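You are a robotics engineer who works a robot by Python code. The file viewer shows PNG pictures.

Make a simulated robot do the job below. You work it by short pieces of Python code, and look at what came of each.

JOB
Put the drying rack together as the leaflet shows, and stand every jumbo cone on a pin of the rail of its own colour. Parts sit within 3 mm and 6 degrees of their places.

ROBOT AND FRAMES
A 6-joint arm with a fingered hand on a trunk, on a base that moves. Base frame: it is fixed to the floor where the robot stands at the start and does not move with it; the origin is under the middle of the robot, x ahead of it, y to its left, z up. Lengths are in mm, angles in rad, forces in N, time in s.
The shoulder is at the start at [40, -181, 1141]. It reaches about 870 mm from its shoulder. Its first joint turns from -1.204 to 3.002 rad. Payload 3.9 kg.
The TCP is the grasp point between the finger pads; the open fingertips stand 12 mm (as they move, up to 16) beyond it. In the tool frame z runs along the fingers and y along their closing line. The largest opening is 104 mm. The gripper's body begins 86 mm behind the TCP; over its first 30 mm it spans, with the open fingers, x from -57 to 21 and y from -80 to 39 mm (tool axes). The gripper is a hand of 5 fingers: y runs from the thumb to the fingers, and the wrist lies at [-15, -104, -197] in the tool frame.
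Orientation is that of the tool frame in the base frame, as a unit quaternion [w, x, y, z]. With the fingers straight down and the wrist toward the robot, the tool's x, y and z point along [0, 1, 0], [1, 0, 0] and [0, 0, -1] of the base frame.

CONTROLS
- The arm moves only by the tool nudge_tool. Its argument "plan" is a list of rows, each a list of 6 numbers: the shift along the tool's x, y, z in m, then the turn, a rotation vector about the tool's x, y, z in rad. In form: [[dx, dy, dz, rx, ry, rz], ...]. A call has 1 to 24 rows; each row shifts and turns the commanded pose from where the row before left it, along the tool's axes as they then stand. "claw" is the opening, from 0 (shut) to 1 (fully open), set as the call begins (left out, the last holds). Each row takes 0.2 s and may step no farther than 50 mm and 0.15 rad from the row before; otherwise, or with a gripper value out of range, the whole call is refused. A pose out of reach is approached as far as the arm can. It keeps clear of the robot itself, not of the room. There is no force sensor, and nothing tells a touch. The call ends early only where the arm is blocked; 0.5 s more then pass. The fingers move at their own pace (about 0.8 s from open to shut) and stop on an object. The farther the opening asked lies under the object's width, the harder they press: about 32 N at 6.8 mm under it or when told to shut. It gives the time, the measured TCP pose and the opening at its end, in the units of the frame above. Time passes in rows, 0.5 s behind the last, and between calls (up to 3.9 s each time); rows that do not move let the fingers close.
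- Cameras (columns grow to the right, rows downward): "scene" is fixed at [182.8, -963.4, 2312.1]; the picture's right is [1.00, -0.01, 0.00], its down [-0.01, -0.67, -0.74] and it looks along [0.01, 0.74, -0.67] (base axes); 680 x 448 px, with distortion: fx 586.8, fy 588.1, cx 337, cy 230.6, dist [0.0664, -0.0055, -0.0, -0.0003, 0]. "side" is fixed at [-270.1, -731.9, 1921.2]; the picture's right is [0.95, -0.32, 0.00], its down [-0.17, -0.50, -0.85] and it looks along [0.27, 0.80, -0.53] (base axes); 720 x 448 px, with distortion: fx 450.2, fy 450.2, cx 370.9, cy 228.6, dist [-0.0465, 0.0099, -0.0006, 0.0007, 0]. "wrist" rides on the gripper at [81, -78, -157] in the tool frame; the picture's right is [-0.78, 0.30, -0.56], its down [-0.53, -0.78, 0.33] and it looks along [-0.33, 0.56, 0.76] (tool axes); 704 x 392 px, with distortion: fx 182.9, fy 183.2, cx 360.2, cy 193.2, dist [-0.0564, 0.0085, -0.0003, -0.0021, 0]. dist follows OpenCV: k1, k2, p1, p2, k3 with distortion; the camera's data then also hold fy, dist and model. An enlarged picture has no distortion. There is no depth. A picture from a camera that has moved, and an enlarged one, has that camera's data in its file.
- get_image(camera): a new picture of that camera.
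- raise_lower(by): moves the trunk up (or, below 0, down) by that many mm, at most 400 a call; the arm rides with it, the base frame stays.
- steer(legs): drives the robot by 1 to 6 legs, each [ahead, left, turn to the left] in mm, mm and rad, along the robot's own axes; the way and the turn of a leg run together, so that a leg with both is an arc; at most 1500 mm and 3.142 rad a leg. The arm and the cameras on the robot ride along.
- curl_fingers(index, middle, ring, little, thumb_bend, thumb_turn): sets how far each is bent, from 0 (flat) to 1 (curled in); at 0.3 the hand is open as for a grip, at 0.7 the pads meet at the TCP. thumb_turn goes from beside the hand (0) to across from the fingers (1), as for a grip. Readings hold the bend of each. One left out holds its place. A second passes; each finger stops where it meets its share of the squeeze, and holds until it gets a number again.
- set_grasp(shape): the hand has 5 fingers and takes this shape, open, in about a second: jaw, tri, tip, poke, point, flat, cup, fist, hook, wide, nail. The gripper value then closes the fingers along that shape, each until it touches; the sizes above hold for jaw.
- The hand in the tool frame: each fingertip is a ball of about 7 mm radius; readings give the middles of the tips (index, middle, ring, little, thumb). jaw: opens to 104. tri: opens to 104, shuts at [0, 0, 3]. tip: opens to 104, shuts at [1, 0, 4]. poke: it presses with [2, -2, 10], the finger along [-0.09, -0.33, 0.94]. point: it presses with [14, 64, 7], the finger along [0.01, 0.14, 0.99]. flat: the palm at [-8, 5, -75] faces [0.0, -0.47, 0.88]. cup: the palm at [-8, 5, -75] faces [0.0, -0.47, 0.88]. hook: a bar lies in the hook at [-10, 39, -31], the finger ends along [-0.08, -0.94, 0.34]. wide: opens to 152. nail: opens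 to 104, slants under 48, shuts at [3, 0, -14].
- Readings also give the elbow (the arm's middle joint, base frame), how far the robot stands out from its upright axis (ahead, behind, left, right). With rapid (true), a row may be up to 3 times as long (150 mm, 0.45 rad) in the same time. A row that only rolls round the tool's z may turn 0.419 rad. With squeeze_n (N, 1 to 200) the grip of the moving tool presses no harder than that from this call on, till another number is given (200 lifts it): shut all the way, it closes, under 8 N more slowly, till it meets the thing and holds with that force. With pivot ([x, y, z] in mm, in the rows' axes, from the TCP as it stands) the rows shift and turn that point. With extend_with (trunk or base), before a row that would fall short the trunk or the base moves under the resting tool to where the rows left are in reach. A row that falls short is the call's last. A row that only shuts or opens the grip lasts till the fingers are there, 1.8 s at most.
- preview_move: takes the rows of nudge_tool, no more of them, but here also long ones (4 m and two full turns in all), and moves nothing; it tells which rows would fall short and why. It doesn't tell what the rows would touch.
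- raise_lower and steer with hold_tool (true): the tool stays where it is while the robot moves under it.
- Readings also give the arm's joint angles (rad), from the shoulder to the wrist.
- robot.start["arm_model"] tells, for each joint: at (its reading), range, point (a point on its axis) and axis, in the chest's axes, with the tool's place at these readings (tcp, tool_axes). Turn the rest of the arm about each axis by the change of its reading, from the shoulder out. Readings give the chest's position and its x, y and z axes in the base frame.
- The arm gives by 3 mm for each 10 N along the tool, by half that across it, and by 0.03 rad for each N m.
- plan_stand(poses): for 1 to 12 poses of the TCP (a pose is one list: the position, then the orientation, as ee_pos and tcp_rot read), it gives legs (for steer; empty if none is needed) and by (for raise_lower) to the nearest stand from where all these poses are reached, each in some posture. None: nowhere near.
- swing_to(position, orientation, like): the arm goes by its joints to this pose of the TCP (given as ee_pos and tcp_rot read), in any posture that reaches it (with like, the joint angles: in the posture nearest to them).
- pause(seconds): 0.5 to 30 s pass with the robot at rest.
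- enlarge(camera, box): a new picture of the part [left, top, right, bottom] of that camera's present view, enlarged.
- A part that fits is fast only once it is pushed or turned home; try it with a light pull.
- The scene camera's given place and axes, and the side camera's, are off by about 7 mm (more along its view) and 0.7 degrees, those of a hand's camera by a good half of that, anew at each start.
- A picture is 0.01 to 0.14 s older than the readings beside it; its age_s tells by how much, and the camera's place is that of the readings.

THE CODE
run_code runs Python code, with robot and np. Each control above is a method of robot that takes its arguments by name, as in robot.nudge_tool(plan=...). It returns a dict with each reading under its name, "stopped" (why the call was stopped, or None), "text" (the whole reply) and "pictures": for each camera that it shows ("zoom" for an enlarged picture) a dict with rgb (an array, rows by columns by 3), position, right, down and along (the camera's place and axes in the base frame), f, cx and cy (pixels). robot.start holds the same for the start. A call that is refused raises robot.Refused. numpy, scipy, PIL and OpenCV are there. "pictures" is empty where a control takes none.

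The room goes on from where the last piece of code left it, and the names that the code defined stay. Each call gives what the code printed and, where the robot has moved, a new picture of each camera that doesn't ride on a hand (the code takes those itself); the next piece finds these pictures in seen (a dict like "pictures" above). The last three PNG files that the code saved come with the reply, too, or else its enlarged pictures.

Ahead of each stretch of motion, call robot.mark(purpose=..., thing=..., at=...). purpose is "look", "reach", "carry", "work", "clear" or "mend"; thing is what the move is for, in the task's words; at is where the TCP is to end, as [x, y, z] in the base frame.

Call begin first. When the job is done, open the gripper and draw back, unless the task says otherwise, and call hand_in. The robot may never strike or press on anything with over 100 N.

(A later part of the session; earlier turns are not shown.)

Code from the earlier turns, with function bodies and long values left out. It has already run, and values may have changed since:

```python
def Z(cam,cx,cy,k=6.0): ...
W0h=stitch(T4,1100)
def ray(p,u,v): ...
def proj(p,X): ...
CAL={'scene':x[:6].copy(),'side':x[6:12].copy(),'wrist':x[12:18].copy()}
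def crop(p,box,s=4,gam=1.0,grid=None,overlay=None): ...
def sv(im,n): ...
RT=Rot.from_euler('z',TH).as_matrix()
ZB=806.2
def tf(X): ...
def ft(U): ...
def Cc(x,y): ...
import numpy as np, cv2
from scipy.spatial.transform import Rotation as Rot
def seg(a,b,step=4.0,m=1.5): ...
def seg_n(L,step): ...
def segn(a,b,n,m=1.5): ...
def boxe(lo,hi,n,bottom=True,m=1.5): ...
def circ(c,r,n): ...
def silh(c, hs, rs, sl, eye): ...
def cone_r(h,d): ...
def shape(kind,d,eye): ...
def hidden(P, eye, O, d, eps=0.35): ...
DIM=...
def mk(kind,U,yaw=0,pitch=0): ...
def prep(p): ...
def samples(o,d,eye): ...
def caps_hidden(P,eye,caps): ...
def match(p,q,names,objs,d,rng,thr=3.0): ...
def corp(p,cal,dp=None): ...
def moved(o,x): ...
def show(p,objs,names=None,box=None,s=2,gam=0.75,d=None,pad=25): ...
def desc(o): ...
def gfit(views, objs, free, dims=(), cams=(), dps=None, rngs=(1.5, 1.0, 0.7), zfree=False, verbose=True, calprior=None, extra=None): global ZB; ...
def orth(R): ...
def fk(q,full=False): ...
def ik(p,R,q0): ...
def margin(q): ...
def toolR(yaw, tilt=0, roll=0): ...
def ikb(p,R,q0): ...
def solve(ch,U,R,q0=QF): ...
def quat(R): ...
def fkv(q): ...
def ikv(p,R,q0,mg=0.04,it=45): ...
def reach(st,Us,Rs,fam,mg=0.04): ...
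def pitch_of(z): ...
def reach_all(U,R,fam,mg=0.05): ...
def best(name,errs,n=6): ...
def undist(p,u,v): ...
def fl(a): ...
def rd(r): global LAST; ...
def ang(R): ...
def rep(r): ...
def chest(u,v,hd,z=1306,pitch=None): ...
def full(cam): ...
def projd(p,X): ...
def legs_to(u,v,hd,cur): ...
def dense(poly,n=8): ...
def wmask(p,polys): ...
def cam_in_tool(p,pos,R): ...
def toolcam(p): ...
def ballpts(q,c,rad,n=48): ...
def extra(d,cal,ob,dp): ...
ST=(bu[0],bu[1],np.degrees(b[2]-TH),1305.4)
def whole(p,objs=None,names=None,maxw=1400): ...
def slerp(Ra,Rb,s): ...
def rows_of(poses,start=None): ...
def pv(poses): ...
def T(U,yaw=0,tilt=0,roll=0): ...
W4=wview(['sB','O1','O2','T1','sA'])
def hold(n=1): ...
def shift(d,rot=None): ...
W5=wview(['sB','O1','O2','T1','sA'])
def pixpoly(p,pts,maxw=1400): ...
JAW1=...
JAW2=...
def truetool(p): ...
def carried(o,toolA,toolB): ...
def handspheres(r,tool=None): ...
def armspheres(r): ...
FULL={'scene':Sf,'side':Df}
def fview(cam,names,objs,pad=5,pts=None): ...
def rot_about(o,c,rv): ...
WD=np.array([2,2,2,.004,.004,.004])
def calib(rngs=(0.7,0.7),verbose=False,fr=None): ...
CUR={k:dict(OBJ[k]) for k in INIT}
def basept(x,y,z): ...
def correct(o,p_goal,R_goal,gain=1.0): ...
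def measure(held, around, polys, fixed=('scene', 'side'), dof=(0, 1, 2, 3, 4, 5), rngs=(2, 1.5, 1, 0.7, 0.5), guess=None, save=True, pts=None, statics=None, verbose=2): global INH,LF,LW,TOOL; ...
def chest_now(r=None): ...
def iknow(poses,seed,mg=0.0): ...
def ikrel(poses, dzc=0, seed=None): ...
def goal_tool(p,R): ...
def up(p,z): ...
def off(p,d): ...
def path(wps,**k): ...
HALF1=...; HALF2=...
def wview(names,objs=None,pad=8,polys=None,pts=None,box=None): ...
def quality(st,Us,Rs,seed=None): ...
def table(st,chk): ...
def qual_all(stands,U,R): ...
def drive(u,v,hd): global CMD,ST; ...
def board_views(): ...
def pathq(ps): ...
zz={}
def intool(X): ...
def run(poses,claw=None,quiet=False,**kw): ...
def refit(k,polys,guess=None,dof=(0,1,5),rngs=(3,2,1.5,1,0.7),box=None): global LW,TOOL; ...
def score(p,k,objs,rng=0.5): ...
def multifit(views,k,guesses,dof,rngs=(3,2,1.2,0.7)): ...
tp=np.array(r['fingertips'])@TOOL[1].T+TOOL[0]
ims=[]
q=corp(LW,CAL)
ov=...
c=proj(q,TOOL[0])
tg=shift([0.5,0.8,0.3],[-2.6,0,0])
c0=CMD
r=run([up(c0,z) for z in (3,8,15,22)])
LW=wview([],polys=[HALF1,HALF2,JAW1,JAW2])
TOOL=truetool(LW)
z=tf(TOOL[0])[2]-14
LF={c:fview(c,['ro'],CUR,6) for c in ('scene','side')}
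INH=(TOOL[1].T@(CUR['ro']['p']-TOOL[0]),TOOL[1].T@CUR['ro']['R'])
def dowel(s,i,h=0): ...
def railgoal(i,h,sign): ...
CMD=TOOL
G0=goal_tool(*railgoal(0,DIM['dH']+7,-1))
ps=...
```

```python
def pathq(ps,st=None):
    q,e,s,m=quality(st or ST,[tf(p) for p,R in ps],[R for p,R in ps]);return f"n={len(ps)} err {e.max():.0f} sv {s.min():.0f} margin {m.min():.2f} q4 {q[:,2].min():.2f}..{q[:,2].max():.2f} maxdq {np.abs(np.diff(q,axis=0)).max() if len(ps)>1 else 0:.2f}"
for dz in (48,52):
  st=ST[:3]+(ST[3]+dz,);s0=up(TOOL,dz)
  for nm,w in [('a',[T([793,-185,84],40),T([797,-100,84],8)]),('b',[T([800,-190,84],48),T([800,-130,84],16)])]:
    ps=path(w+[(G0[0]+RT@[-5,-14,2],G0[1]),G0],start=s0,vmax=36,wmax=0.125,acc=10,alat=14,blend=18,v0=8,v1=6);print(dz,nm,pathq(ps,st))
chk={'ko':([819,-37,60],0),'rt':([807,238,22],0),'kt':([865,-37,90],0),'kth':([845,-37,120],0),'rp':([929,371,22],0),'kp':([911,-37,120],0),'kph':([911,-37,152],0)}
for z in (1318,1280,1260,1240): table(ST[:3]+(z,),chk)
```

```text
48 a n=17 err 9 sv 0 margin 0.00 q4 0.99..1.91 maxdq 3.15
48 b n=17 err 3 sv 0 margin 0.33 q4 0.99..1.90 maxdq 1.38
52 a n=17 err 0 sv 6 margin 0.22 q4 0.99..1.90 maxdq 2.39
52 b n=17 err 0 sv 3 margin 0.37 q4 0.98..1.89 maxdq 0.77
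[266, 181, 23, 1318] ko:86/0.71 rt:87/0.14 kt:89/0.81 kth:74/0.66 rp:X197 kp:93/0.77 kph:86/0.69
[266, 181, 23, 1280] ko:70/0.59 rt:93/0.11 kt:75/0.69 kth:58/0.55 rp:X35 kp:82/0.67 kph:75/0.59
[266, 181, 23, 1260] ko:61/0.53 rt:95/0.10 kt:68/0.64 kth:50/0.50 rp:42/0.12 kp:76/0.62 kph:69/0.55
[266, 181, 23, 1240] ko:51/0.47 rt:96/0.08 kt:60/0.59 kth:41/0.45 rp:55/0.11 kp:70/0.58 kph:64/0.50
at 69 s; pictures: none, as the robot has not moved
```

```python
def objpts(kind,o,step=4):
    if kind=='rail':
        x=np.linspace(-130,130,66);P=np.array([[a,b,c] for a in x for b in (-12,12) for c in (0,11.6)]+[[a,0,22.5] for a in (-80,-40,0,40,80)])
    else: P=np.array([[r_*np.cos(t),r_*np.sin(t),h] for h in (0,10,20,30,44) for r_ in [float(cone_r(h,DIM))] for t in np.arange(8)*np.pi/4])
    return P@o['R'].T+o['p']
def sdf(o,X):
    L=(X-o['p'])@o['R'];k=o['kind'];d=DIM
    def box(lo,hi): q=np.maximum(np.array(lo)-L,L-np.array(hi));return np.linalg.norm(np.maximum(q,0),axis=1)+np.minimum(q.max(1),0)
    if k=='cone':
        rho=np.hypot(L[:,0],L[:,1]);hs=np.linspace(0,45,46);rs=cone_r(hs,d);dd=np.hypot(np.maximum(rho[:,None]-rs,0),L[:,2:3]-hs).min(1);h=np.clip(L[:,2],0,45)
        return np.where((L[:,2]>0)&(L[:,2]<45)&(rho<cone_r(h,d)),rho-cone_r(h,d),dd)
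    if k=='board': return L[:,2]
    if k=='leaf': return box((-2,-210,0),(2,210,300))
    if k=='post': return box((-30,0,-800),(15,45,700))
    B=[(b[1],b[2]) for b in shape(k,d,np.array([100,100,1000.]))[2]]
    if k=='rail': B+=[((a-1.5,-1.5,11),(a+1.5,1.5,22.6)) for a in (-80,-40,0,40,80)]
    if k=='side': B+=[(((i-1)*46-3,-3,30+30*i),((i-1)*46+3,3,46+30*i)) for i in range(3)]
    return np.min([box(*b) for b in B],0)
EXTRA={'leaf':dict(kind='leaf',p=ft([955,130,2]),R=RT@Rot.from_euler('y',31.5,degrees=True).as_matrix()),'post':dict(kind='post',p=ft([565,498,0]),R=RT.copy())}
def heldclear(ps,kind,inh,skip=()):
    w={}
    for i,(p,R) in enumerate(ps):
        X=objpts(kind,dict(p=p+R@inh[0],R=R@inh[1]))
        for k,o in {**CUR,**EXTRA}.items():
            if k in skip or (k not in('board','leaf') and np.linalg.norm(o['p']-p)>330): continue
            dd=sdf(o,X).min()
            if dd<w.get(k,(1e9,))[0]: w[k]=(round(float(dd),1),i)
    return sorted(w.items(),key=lambda x:x[1][0])[:4]
for dz,zc in ((50,85),(80,85)):
  st=ST[:3]+(ST[3]+dz,);s0=up(TOOL,50)
  for nm,w in [('c',[T([795,-165,zc],62),T([795,-100,zc],30),T([803,-60,zc],12)]),('d',[T([800,-180,zc],66),T([798,-125,zc],38),T([803,-70,zc],14)])]:
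    ps=path(w+[G0],start=s0,vmax=36,wmax=0.125,acc=10,alat=14,blend=18,v0=8,v1=6);print(dz,nm,pathq(ps,st),heldclear(ps,'rail',INH,['ro']))
```

```text
50 c n=16 err 0 sv 26 margin 0.47 q4 1.00..1.91 maxdq 0.38 [('sB', (2.5, 8)), ('sA', (8.5, 13)), ('T5', (26.7, 6)), ('O4', (27.5, 7))]
50 d n=16 err 0 sv 26 margin 0.47 q4 0.99..1.90 maxdq 0.40 [('sB', (3.0, 9)), ('sA', (8.2, 13)), ('T5', (26.8, 5)), ('O4', (27.8, 7))]
80 c n=16 err 0 sv 29 margin 0.44 q4 0.83..1.81 maxdq 0.29 [('sB', (2.5, 8)), ('sA', (8.5, 13)), ('T5', (26.7, 6)), ('O4', (27.5, 7))]
80 d n=16 err 0 sv 29 margin 0.44 q4 0.82..1.80 maxdq 0.29 [('sB', (3.0, 9)), ('sA', (8.2, 13)), ('T5', (26.8, 5)), ('O4', (27.8, 7))]
at 69 s; pictures: none, as the robot has not moved
```

```python
st=ST[:3]+(ST[3]+52,);s0=up(TOOL,52)
w=[T([789,-168,87],60),T([787,-105,87],28),T([795,-60,86],11)]
ps=path(w+[G0],start=s0,vmax=32,wmax=0.11,acc=10,alat=14,blend=18,v0=8,v1=6);print(pathq(ps,st),heldclear(ps,'rail',INH,['ro']))
ok=heldclear(ps,'rail',INH,['ro'])[0][1][0]>5.5 and quality(st,[tf(p) for p,R in ps],[R for p,R in ps])[2].min()>18
if ok:
    r=robot.raise_lower(by=52);rep(r);CMD=s0;ST=st;t=pv(ps);print(t[:100])
    if t.startswith('every'):
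        r=run(ps);print(r['joint angles'],r['fingertips'])
        STDBOX=[235,105,455,345]
        measure('ro',[],[HALF1,HALF2,JAW1,JAW2],fixed=(),rngs=(3,2,1.2,0.7,0.5))
```

```text
n=17 err 1 sv 0 margin 0.41 q4 1.00..1.93 maxdq 0.51 [('sB', (7.9, 13)), ('sA', (8.3, 15)), ('T5', (28.6, 7)), ('O4', (29.5, 8))]
at 69 s; pictures: none, as the robot has not moved
```

```python
opts={'hi':(80,[T([806,-168,115],62),T([818,-105,114],30),T([818,-58,104],10)]),'lean':(52,[T([789,-168,88],60,-8),T([787,-105,88],28,-10),T([797,-60,87],11,-6)])}
for nm,(dz,w) in opts.items():
    st=ST[:3]+(ST[3]+dz,);s0=up(TOOL,dz)
    ps=path(w+[G0],start=s0,vmax=32,wmax=0.11,acc=10,alat=14,blend=18,v0=8,v1=6);print(nm,pathq(ps,st),heldclear(ps,'rail',INH,['ro']))
```

```text
hi n=17 err 0 sv 35 margin 0.45 q4 0.97..1.82 maxdq 0.25 [('sB', (5.1, 14)), ('sA', (11.0, 16)), ('base', (39.6, 16)), ('T5', (56.7, 6))]
lean n=18 err 0 sv 33 margin 0.47 q4 1.00..1.90 maxdq 0.22 [('sA', (8.0, 15)), ('sB', (8.5, 14)), ('T5', (27.4, 6)), ('O4', (28.5, 8))]
at 69 s; pictures: none, as the robot has not moved
```

```python
s0=up(TOOL,52);r=robot.raise_lower(by=52);rep(r);CMD=s0;ST=ST[:3]+(ST[3]+52,);t=pv(ps);print(t[:100])
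if t.startswith('every'):
    r=run(ps);print(r['joint angles'],r['fingertips'])
    STDBOX=[235,105,455,345]
    measure('ro',[],[HALF1,HALF2,JAW1,JAW2],fixed=(),rngs=(3,2,1.2,0.7,0.5))
```

```text
t 70.5 U [ 797.25 -219.98   84.51] yaw/tilt/roll [89.97 -0.46  0.05] w 18.0 stop None
  q [0.183, 1.075, 0.0, 1.035, 1.684, -1.532, -1.669] chest [198.5, 212.7, 1321.3] [0.8035, 0.5953, -0.0041] base [218.3, 236.4, 0.637]
every row is in reach
fingertips at the last pose, as now bent (base frame): [[819.0, 161.0, 886.0],
t 75.2 U [818.16 -37.4   84.01] [ 3.11  1.17 -0.98] err [ 0.11 -0.25  0.79] [-0.06 -0.27 -0.1 ] w 18.9
[-0.124, 0.611, 0.0, 1.894, 0.241, -1.15, 0.59] [[9.0, 16.8, 4.5], [-8.9, 16.2, 2.7], [-25.6, -4.6, -66.2], [-36.5, -5.9, -71.3], [-0.1, -17.9, 3.4]]
dp 0 [0.45, -0.57, -1.34] [0.008, 0.052, -0.037]
n 447 med 0.92 inl 0.76
ro [817.63, -36.19, 70.06, -89.2, -0.74, 0.24] sd [0.2, 0.08, 0.4, 0.24, 0.51, 0.11] [('wr', 121, 130)]
n 128 med 0.39 inl 0.95
tool [817.18 -35.88  84.04] [ 3.13  1.06 -1.01] vs cmd [-0.86  1.28  0.82] inhand [-0.09  0.17 14.  ]
at 75 s; pictures: scene, side, a.png
```

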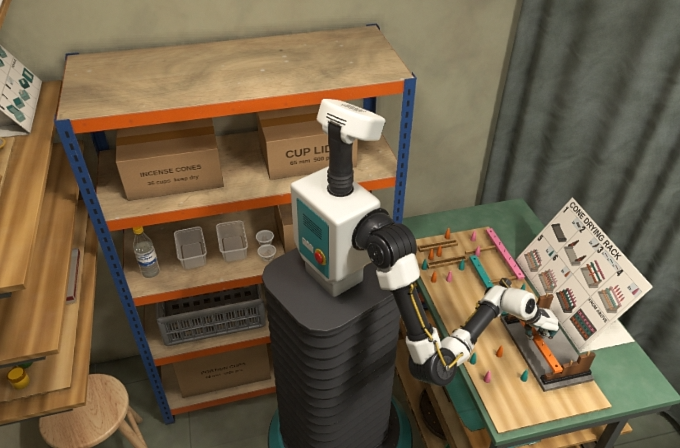

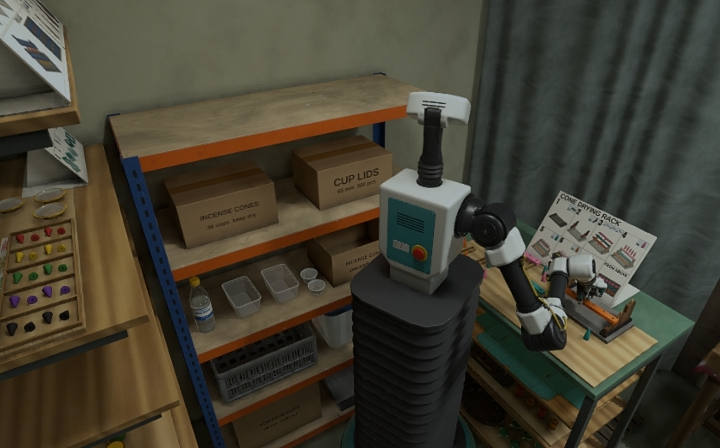

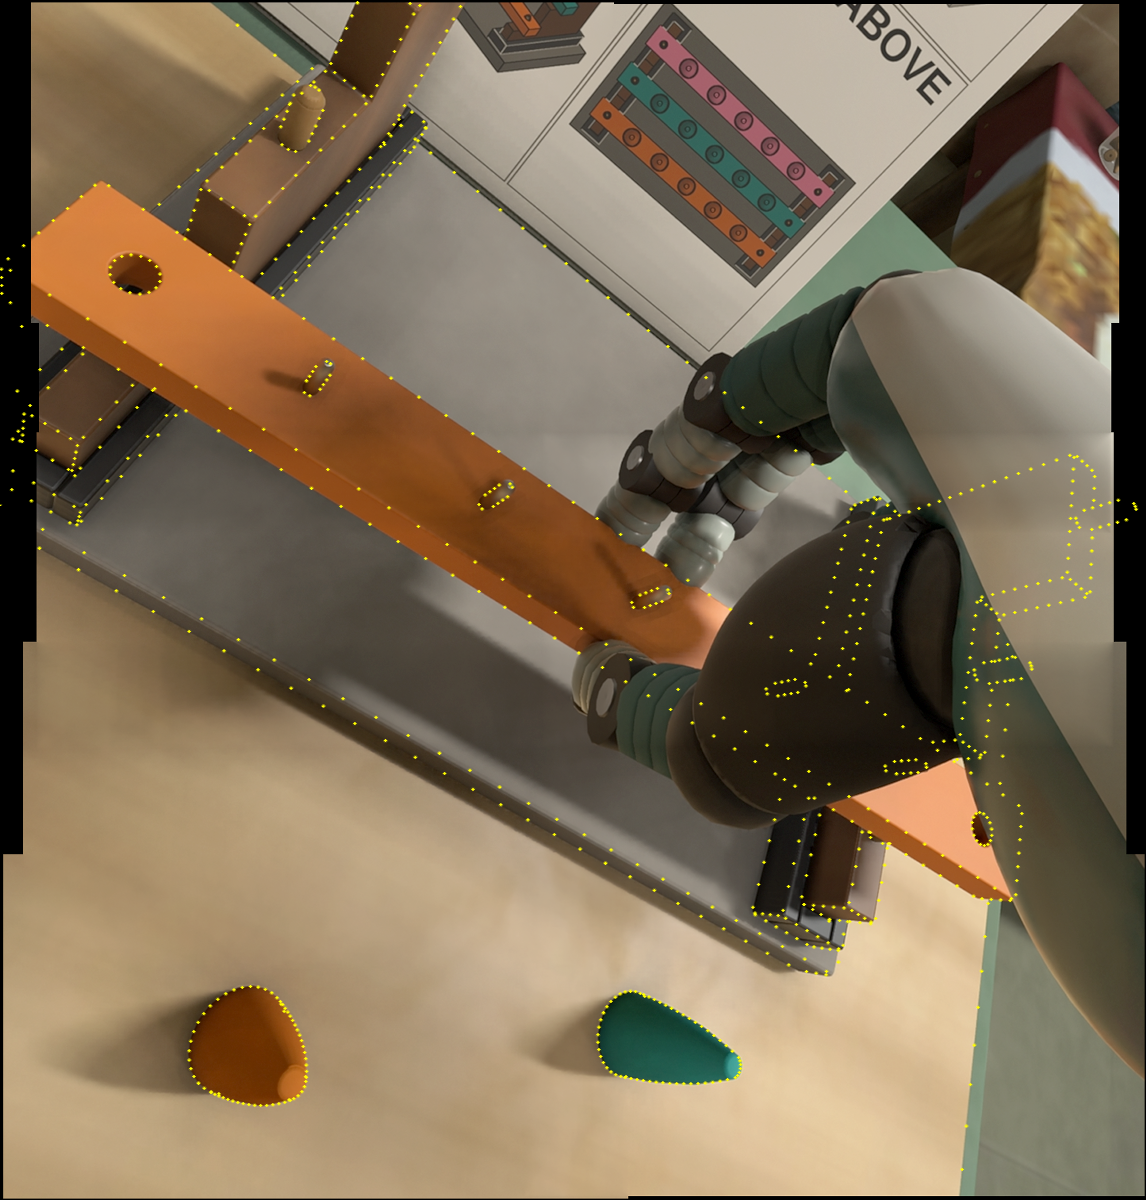

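```python
def holes(k):
    o=CUR[k];h=[o['p']+o['R']@[s*DIM['span']/2,0,0] for s in (1,-1)];return sorted(h,key=lambda p:-tf(p)[1])
def railcheck(k,i,polys,new=True,save=True,fixed=('scene','side')):
    global LW,LF,TOOL,INH
    if new: measure(k,[],polys,fixed=(),save=False,verbose=0,rngs=(3,2,1.2,0.7))
    LF={c:fview(c,[k,'sA','sB'],CUR,5) for c in fixed}
    gfit([(LW,None)]+[(p,[k,'sA','sB']) for p in LF.values()],CUR,{k:list(range(6)),'sA':[0,1,3,5],'sB':[0,1,3,5]},dps={0:WD},rngs=(1.2,0.8,0.6),verbose=2)
    TOOL=truetool(LW);INH=(TOOL[1].T@(CUR[k]['p']-TOOL[0]),TOOL[1].T@CUR[k]['R'])
    for h,s in zip(holes(k),('sA','sB')): print(s,'hole-dowel',(RT.T@(h-dowel(s,i,DIM['dH']-2)))[:2],'above step',round((h-dowel(s,i))[2],1))
    print('tool vs cmd',RT.T@(TOOL[0]-CMD[0]))
    if save:
        sv(whole(LW,CUR,maxw=1100),'a.png')
        for p,n in zip(LF.values(),('b.png','c.png')): sv(show(p,CUR,[k,'sA','sB'],s=2),n)
TRI=[HALF1,HALF2,JAW1,JAW2]
railcheck('ro',0,TRI,new=False)
```

```text
ro [817.65, -36.24, 69.85, -89.11, -0.56, 0.22] sd [0.14, 0.08, 0.17, 0.09, 0.35, 0.06] [('wr', 122, 131), ('sc', 131, 135), ('si', 124, 129)]
sA [864.88, 77.52, 16.0, 0.16, 0.0, -0.41] sd [0.15, 0.2, 0.17, 0.1] [('wr', 75, 97), ('sc', 41, 47)]
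sB [864.76, -151.76, 16.0, -0.07, 0.0, -0.06] sd [0.1, 0.18, 0.17, 0.09] [('wr', 19, 28), ('sc', 132, 167), ('si', 113, 165)]
dp 0 [0.36, -0.43, -1.38] [0.035, 0.071, -0.04]
n 1224 med 0.61 inl 0.85
sA hole-dowel [-2.97  0.91] above step 22.2
sB hole-dowel [0.7  0.56] above step 24.4
tool vs cmd [-0.91  1.27  0.81]
at 75 s; pictures: a.png, b.png, c.png
```

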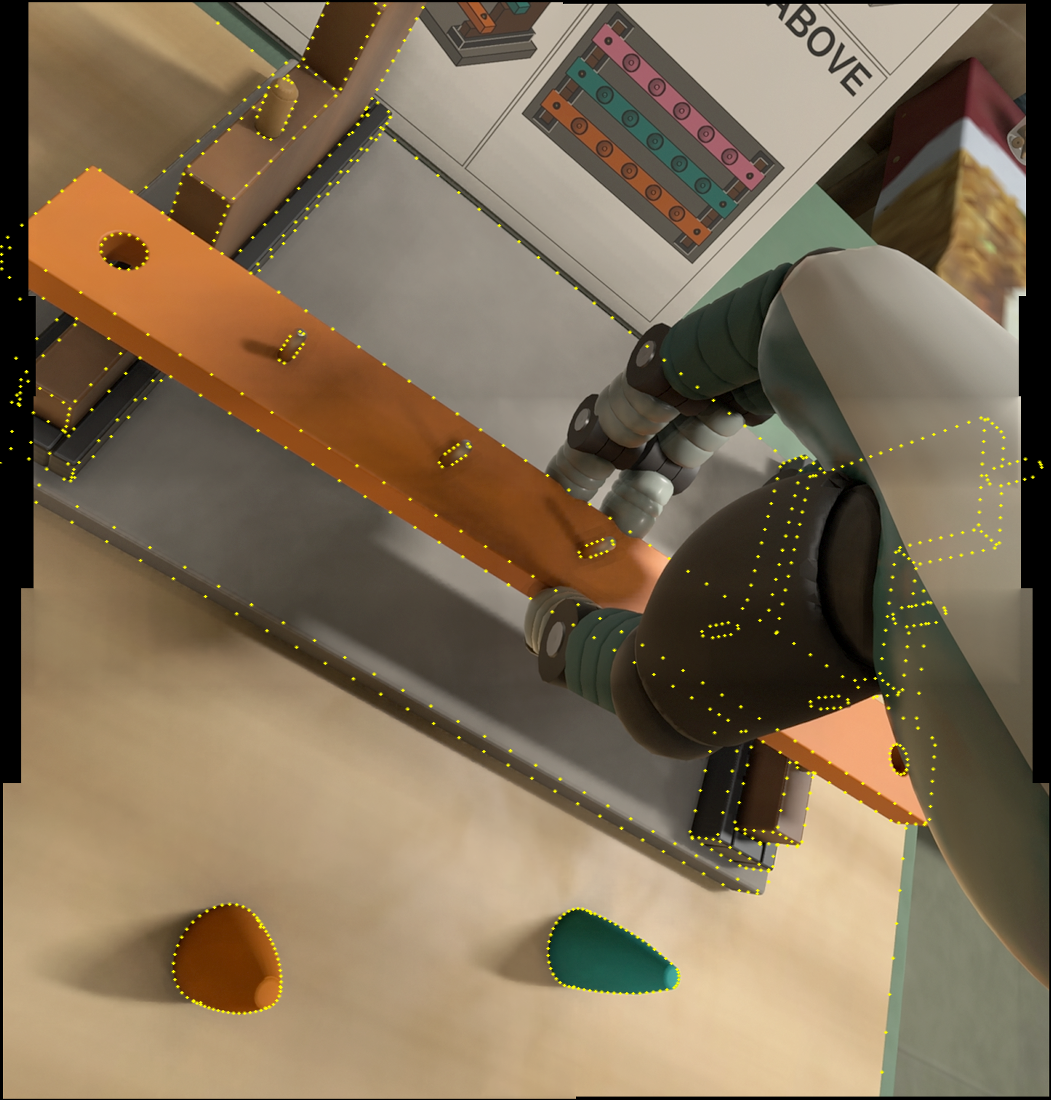

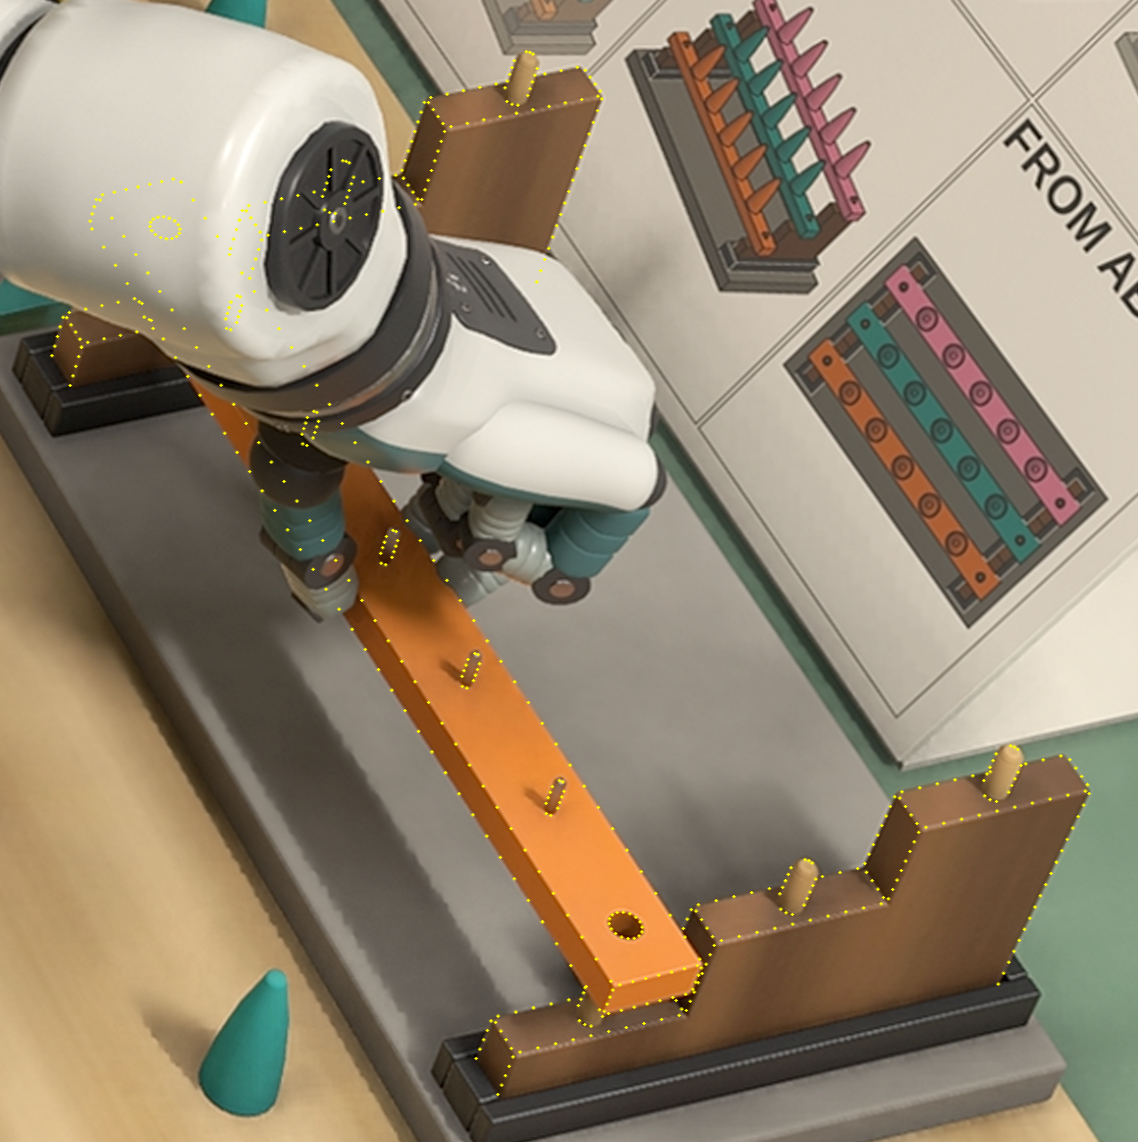

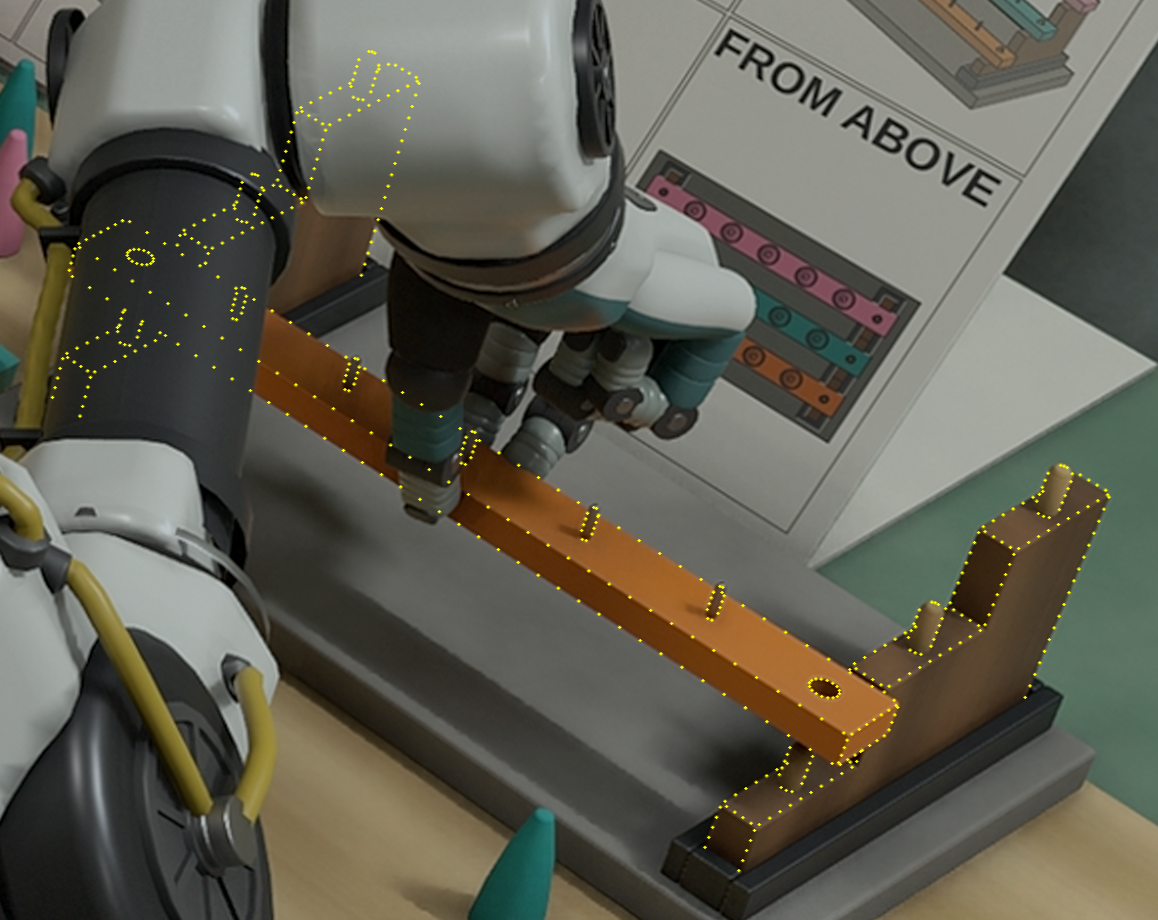

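```python
def goto_obj(p,R,n=None):
    # command that takes the held thing to (p,R), relative to the measured tool pose
    g_=goal_tool(p,R);return (CMD[0]+(g_[0]-TOOL[0]),g_[1]@TOOL[1].T@CMD[1])
tg=goto_obj(*railgoal(0,DIM['dH']+2.2,-1))
r=run(path([tg],vmax=5,wmax=0.015,v0=5,v1=4,acc=3))
railcheck('ro',0,TRI,save=False);sv(show(LF['side'],CUR,['ro','sA','sB'],s=1.5),'a.png')
```

```text
t 76.3 U [819.38 -37.89  76.31] [ 2.28  0.87 -0.2 ] err [ 0.14  0.13 -1.32] [ 0.15 -0.16 -0.  ] w 18.7
ro [819.74, -36.63, 62.81, -89.24, 0.41, 1.33] sd [0.14, 0.09, 0.18, 0.11, 0.36, 0.07] [('wr', 119, 128), ('sc', 130, 133), ('si', 123, 128)]
sA [864.85, 77.62, 16.0, 0.14, 0.0, -0.34] sd [0.14, 0.2, 0.17, 0.09] [('wr', 68, 90), ('sc', 45, 53)]
sB [864.77, -152.04, 16.0, 0.09, 0.0, -0.16] sd [0.11, 0.18, 0.17, 0.09] [('wr', 7, 22), ('sc', 130, 158), ('si', 103, 158)]
dp 0 [0.46, 0.56, -0.48] [0.015, 0.071, 0.026]
n 1192 med 0.66 inl 0.84
sA hole-dowel [-0.61  0.46] above step 17.1
sB hole-dowel [2.53 0.49] above step 15.4
tool vs cmd [ 0.39  1.74 -0.82]
at 76 s; pictures: scene, side, a.png
```

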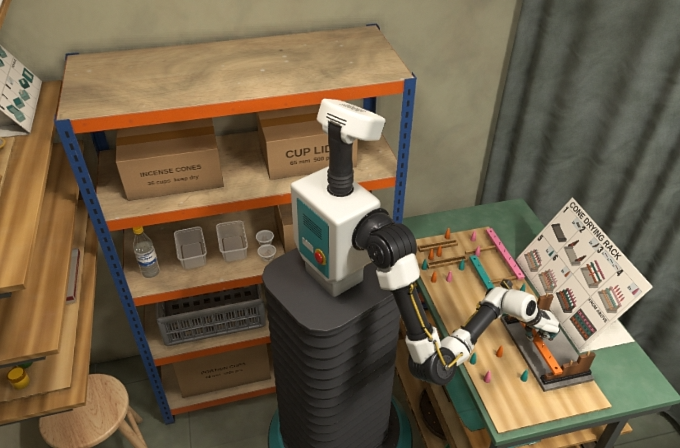

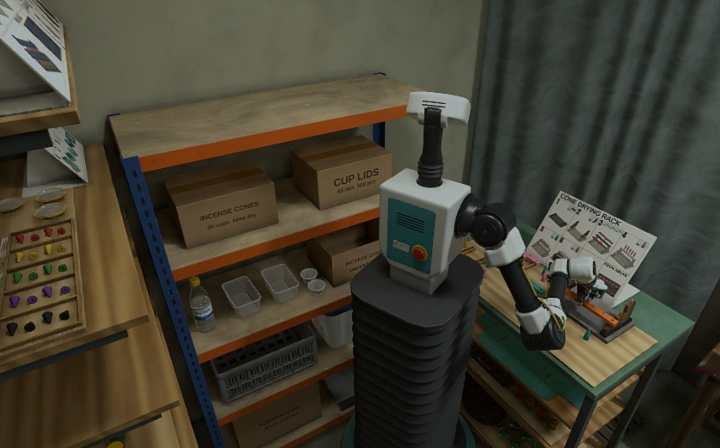

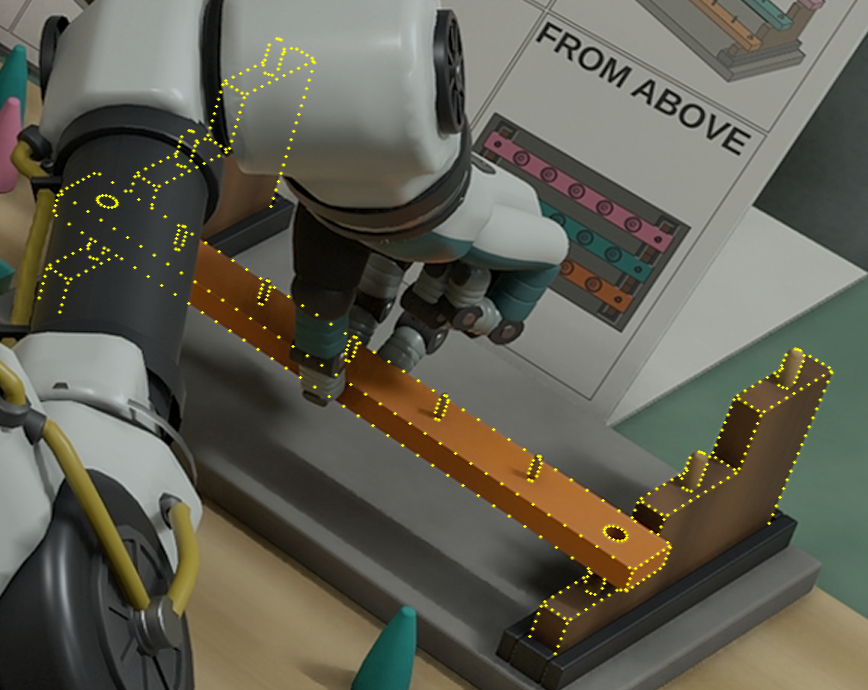

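```python
robot.mark(purpose='work',thing='orange rail',at=fl(goal_tool(*railgoal(0,0,-1))[0]))
tg=goto_obj(*railgoal(0,DIM['dH']+2.2,-1))
r=run([(CMD[0]+[0,0,1.2],CMD[1]),tg,tg]+[up(tg,-z) for z in (1.5,3.5,5.5,7.5)])
railcheck('ro',0,TRI,save=False);sv(show(LF['side'],CUR,['ro','sA','sB'],s=1.5),'a.png')
```

```text
t 78.0 U [818.63 -38.03  70.71] [ 1.54 -0.31 -0.53] err [ 0.02  0.37 -0.86] [ 0.2  -0.31  0.03] w 18.4
ro [818.34, -36.75, 58.4, -89.83, 1.07, 0.33] sd [0.14, 0.08, 0.18, 0.1, 0.36, 0.06] [('wr', 121, 129), ('sc', 130, 133), ('si', 121, 124)]
sA [864.9, 77.59, 16.0, 0.18, 0.0, -0.37] sd [0.14, 0.19, 0.17, 0.1] [('wr', 70, 87), ('sc', 44, 52)]
sB [864.93, -151.72, 16.0, -0.03, 0.0, -0.11] sd [0.11, 0.19, 0.17, 0.1] [('wr', 16, 20), ('sc', 120, 156), ('si', 92, 153)]
dp 0 [1.04, -1.76, -0.95] [0.025, 0.093, -0.0]
n 1175 med 0.6 inl 0.84
sA hole-dowel [-0.87  0.38] above step 14.0
sB hole-dowel [-0.2 -0. ] above step 9.7
tool vs cmd [-0.11  1.98  0.77]
at 78 s; pictures: scene, side, a.png
```

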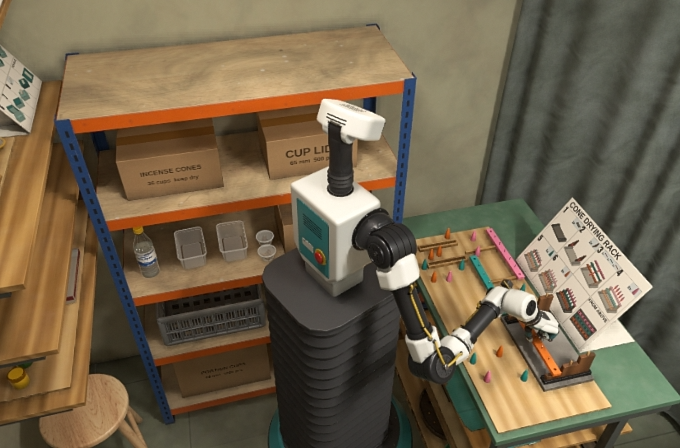

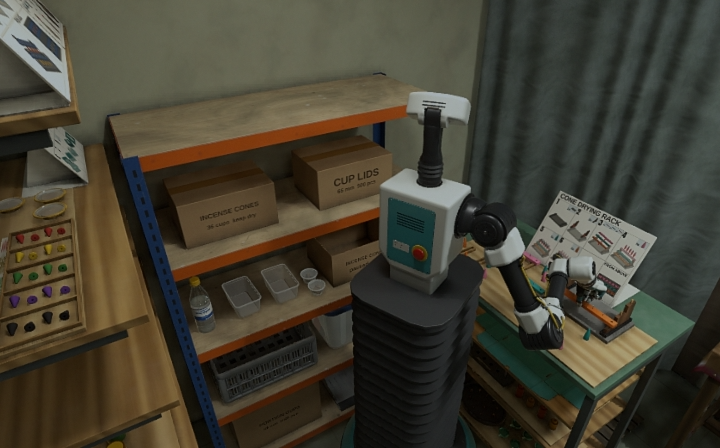

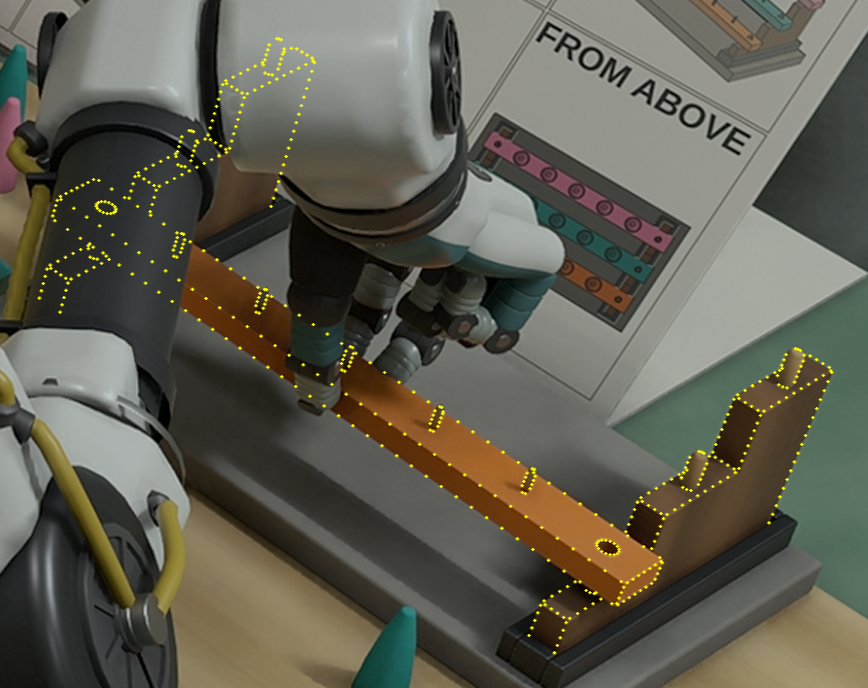

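```python
r=run([shift([0.6,-0.1,z],[0,0,-0.1]) for z in (0.3,-1.5,-4,-6.5)])
railcheck('ro',0,TRI,save=False);sv(whole(LW,CUR,maxw=900),'a.png')
```

```text
t 79.3 U [819.95 -38.95  64.91] [ 1.54 -0.31 -0.53] err [ 0.75 -0.45 -0.16] [ 0.2  -0.31  0.13] w 18.4
ro [818.72, -37.35, 50.66, -89.62, 0.27, 0.33] sd [0.13, 0.09, 0.18, 0.1, 0.36, 0.06] [('wr', 120, 127), ('sc', 132, 137), ('si', 117, 121)]
sA [864.83, 77.74, 16.0, 0.14, 0.0, -0.23] sd [0.13, 0.19, 0.17, 0.1] [('wr', 70, 87), ('sc', 52, 58)]
sB [864.93, -151.92, 16.0, 0.07, 0.0, -0.19] sd [0.1, 0.19, 0.17, 0.1] [('wr', 9, 20), ('sc', 120, 162), ('si', 98, 153)]
dp 0 [0.22, -0.13, 1.6] [0.108, 0.137, 0.031]
n 1183 med 0.61 inl 0.84
sA hole-dowel [-0.83 -0.27] above step 4.7
sB hole-dowel [ 0.57 -0.39] above step 3.6
tool vs cmd [-0.31  1.6  -0.46]
at 79 s; pictures: scene, side, a.png
```

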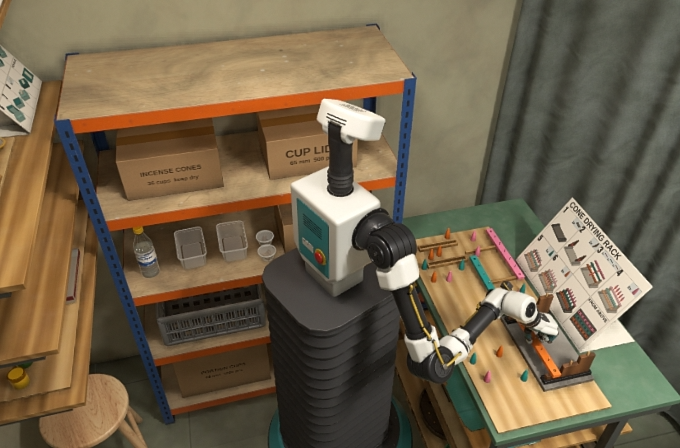

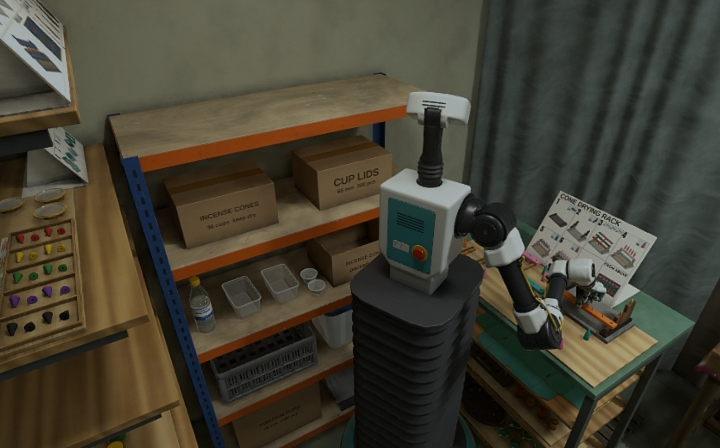

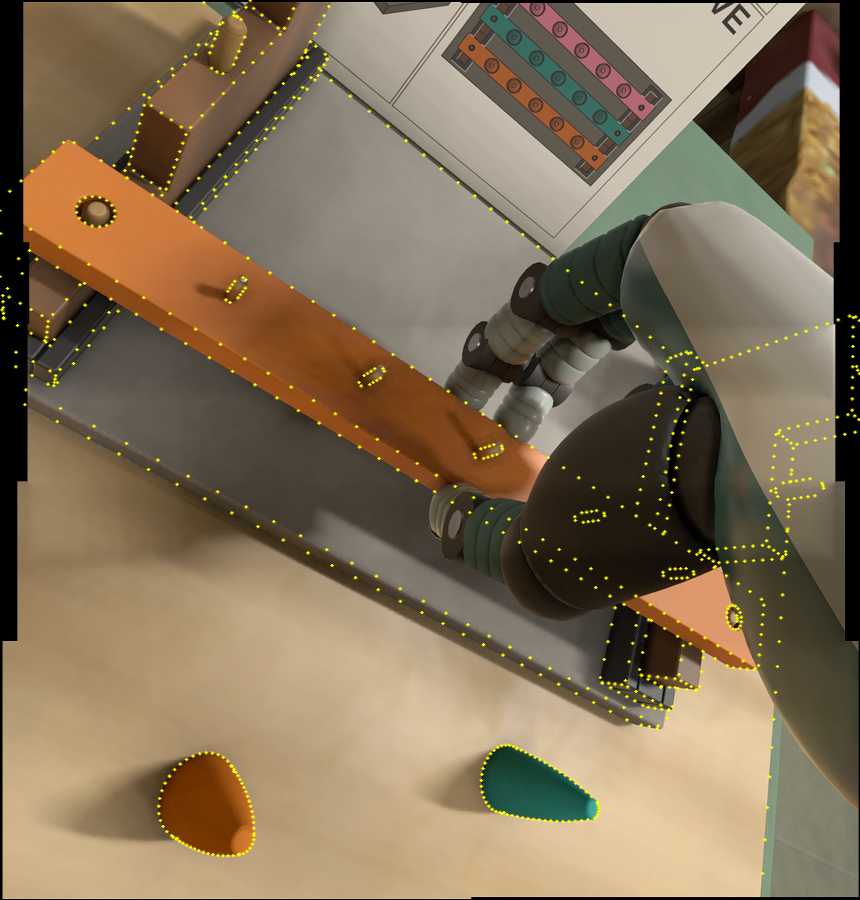

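```python
r=run([shift([0,0.2,z]) for z in (-2.5,-5,-6)])
INH_rail=(INH[0].copy(),INH[1].copy())
robot.mark(purpose='clear',thing='orange rail',at=fl(CMD[0]+[0,0,40]))
r=run(hold(1)+[shift([0,0,1])],claw=0.34);print(r['fingertips'])
def backx(p,uv,x,s=1.0):
    q=corp(toolcam(p),CAL);o,d=ray(q,uv[0]/s,uv[1]/s);return (o+d*(x-o[0])/d[0]).round(1).tolist()
sc=lambda p,m: min(2,m/max(p['rgb'].shape[:2]))
print('open  58:',backx(W0h,(368,205),15.3),backx(W0h,(429,180),17),backx(W0h,(198,806),7.6))
print('half  23:',backx(W4,(832,463),15.3,sc(W4,1400)),backx(W4,(928,362),17,sc(W4,1400)),backx(W4,(745,881),7.6,sc(W4,1400)))
print('shut 6.6:',backx(W5,(798,533),15.3,sc(W5,1400)),backx(W5,(897,427),17,sc(W5,1400)),backx(W5,(763,791),7.6,sc(W5,1400)))
CUR['ro']=dict(CUR['ro']);CUR['ro']['p'],CUR['ro']['R']=railgoal(0,0,-1)
railcheck('ro',0,TRI,new=False,save=False) if False else None
LW=wview([],polys=TRI);gfit([(LW,[j for j in CUR if j!='ro'])],CUR,{},dps={0:WD},rngs=(2.5,1.5,1,0.7),verbose=0)
railcheck('ro',0,TRI,new=False,save=False)
ims=[]
for cam in ('scene','side'):
    uv,_=projd(FULL[cam],TOOL[0]+[0,0,45]);z=Z(cam,*uv[0]);zz[cam]=z;ims.append(crop(z,[170,40,520,430],2.5,0.6,20))
sv(np.hstack(ims),'a.png');TOOLz=TOOL;rz=r
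```

```text
t 80.3 U [818.73 -38.46  59.71] [ 1.54 -0.15 -0.55] err [-0.47 -0.16  0.64] [ 0.18 -0.47  0.13] w 18.4
t 81.8 U [819.11 -39.06  59.91] [ 1.54 -0.31 -0.53] err [-0.1  -0.76 -0.16] [ 0.2  -0.31  0.13] w 35.1
[[9.3, 25.1, 3.8], [-7.6, 25.2, 4.4], [-25.6, -5.6, -55.9], [-35.5, -8.2, -63.3], [-1.0, -26.1, 2.9]]
open  58: [15.3, 50.3, -14.0] [17.0, 42.0, -36.9] [7.6, -52.1, -13.2]
half  23: [15.3, 29.3, -11.3] [17.0, 36.5, -34.1] [7.6, -33.0, -14.1]
shut 6.6: [15.3, 12.9, -10.9] [17.0, 21.8, -33.5] [7.6, -23.9, -12.3]
ro [818.8, -37.72, 46.34, -90.43, 0.09, 0.05] sd [0.13, 0.08, 0.17, 0.09, 0.36, 0.05] [('wr', 116, 129), ('sc', 131, 133), ('si', 125, 129)]
sA [864.76, 77.7, 16.0, 0.12, 0.0, -0.24] sd [0.14, 0.19, 0.18, 0.1] [('wr', 64, 82), ('sc', 55, 62)]
sB [864.85, -151.85, 16.0, 0.03, 0.0, -0.16] sd [0.1, 0.19, 0.17, 0.1] [('wr', 7, 18), ('sc', 132, 162), ('si', 94, 155)]
dp 0 [0.73, -0.46, -0.37] [0.084, 0.13, 0.072]
n 1185 med 0.59 inl 0.83
sA hole-dowel [ 0.93 -0.63] above step -0.0
sB hole-dowel [-0.88 -0.85] above step -0.4
tool vs cmd [-0.23  1.15 -0.58]
at 82 s; pictures: scene, side, a.png
```

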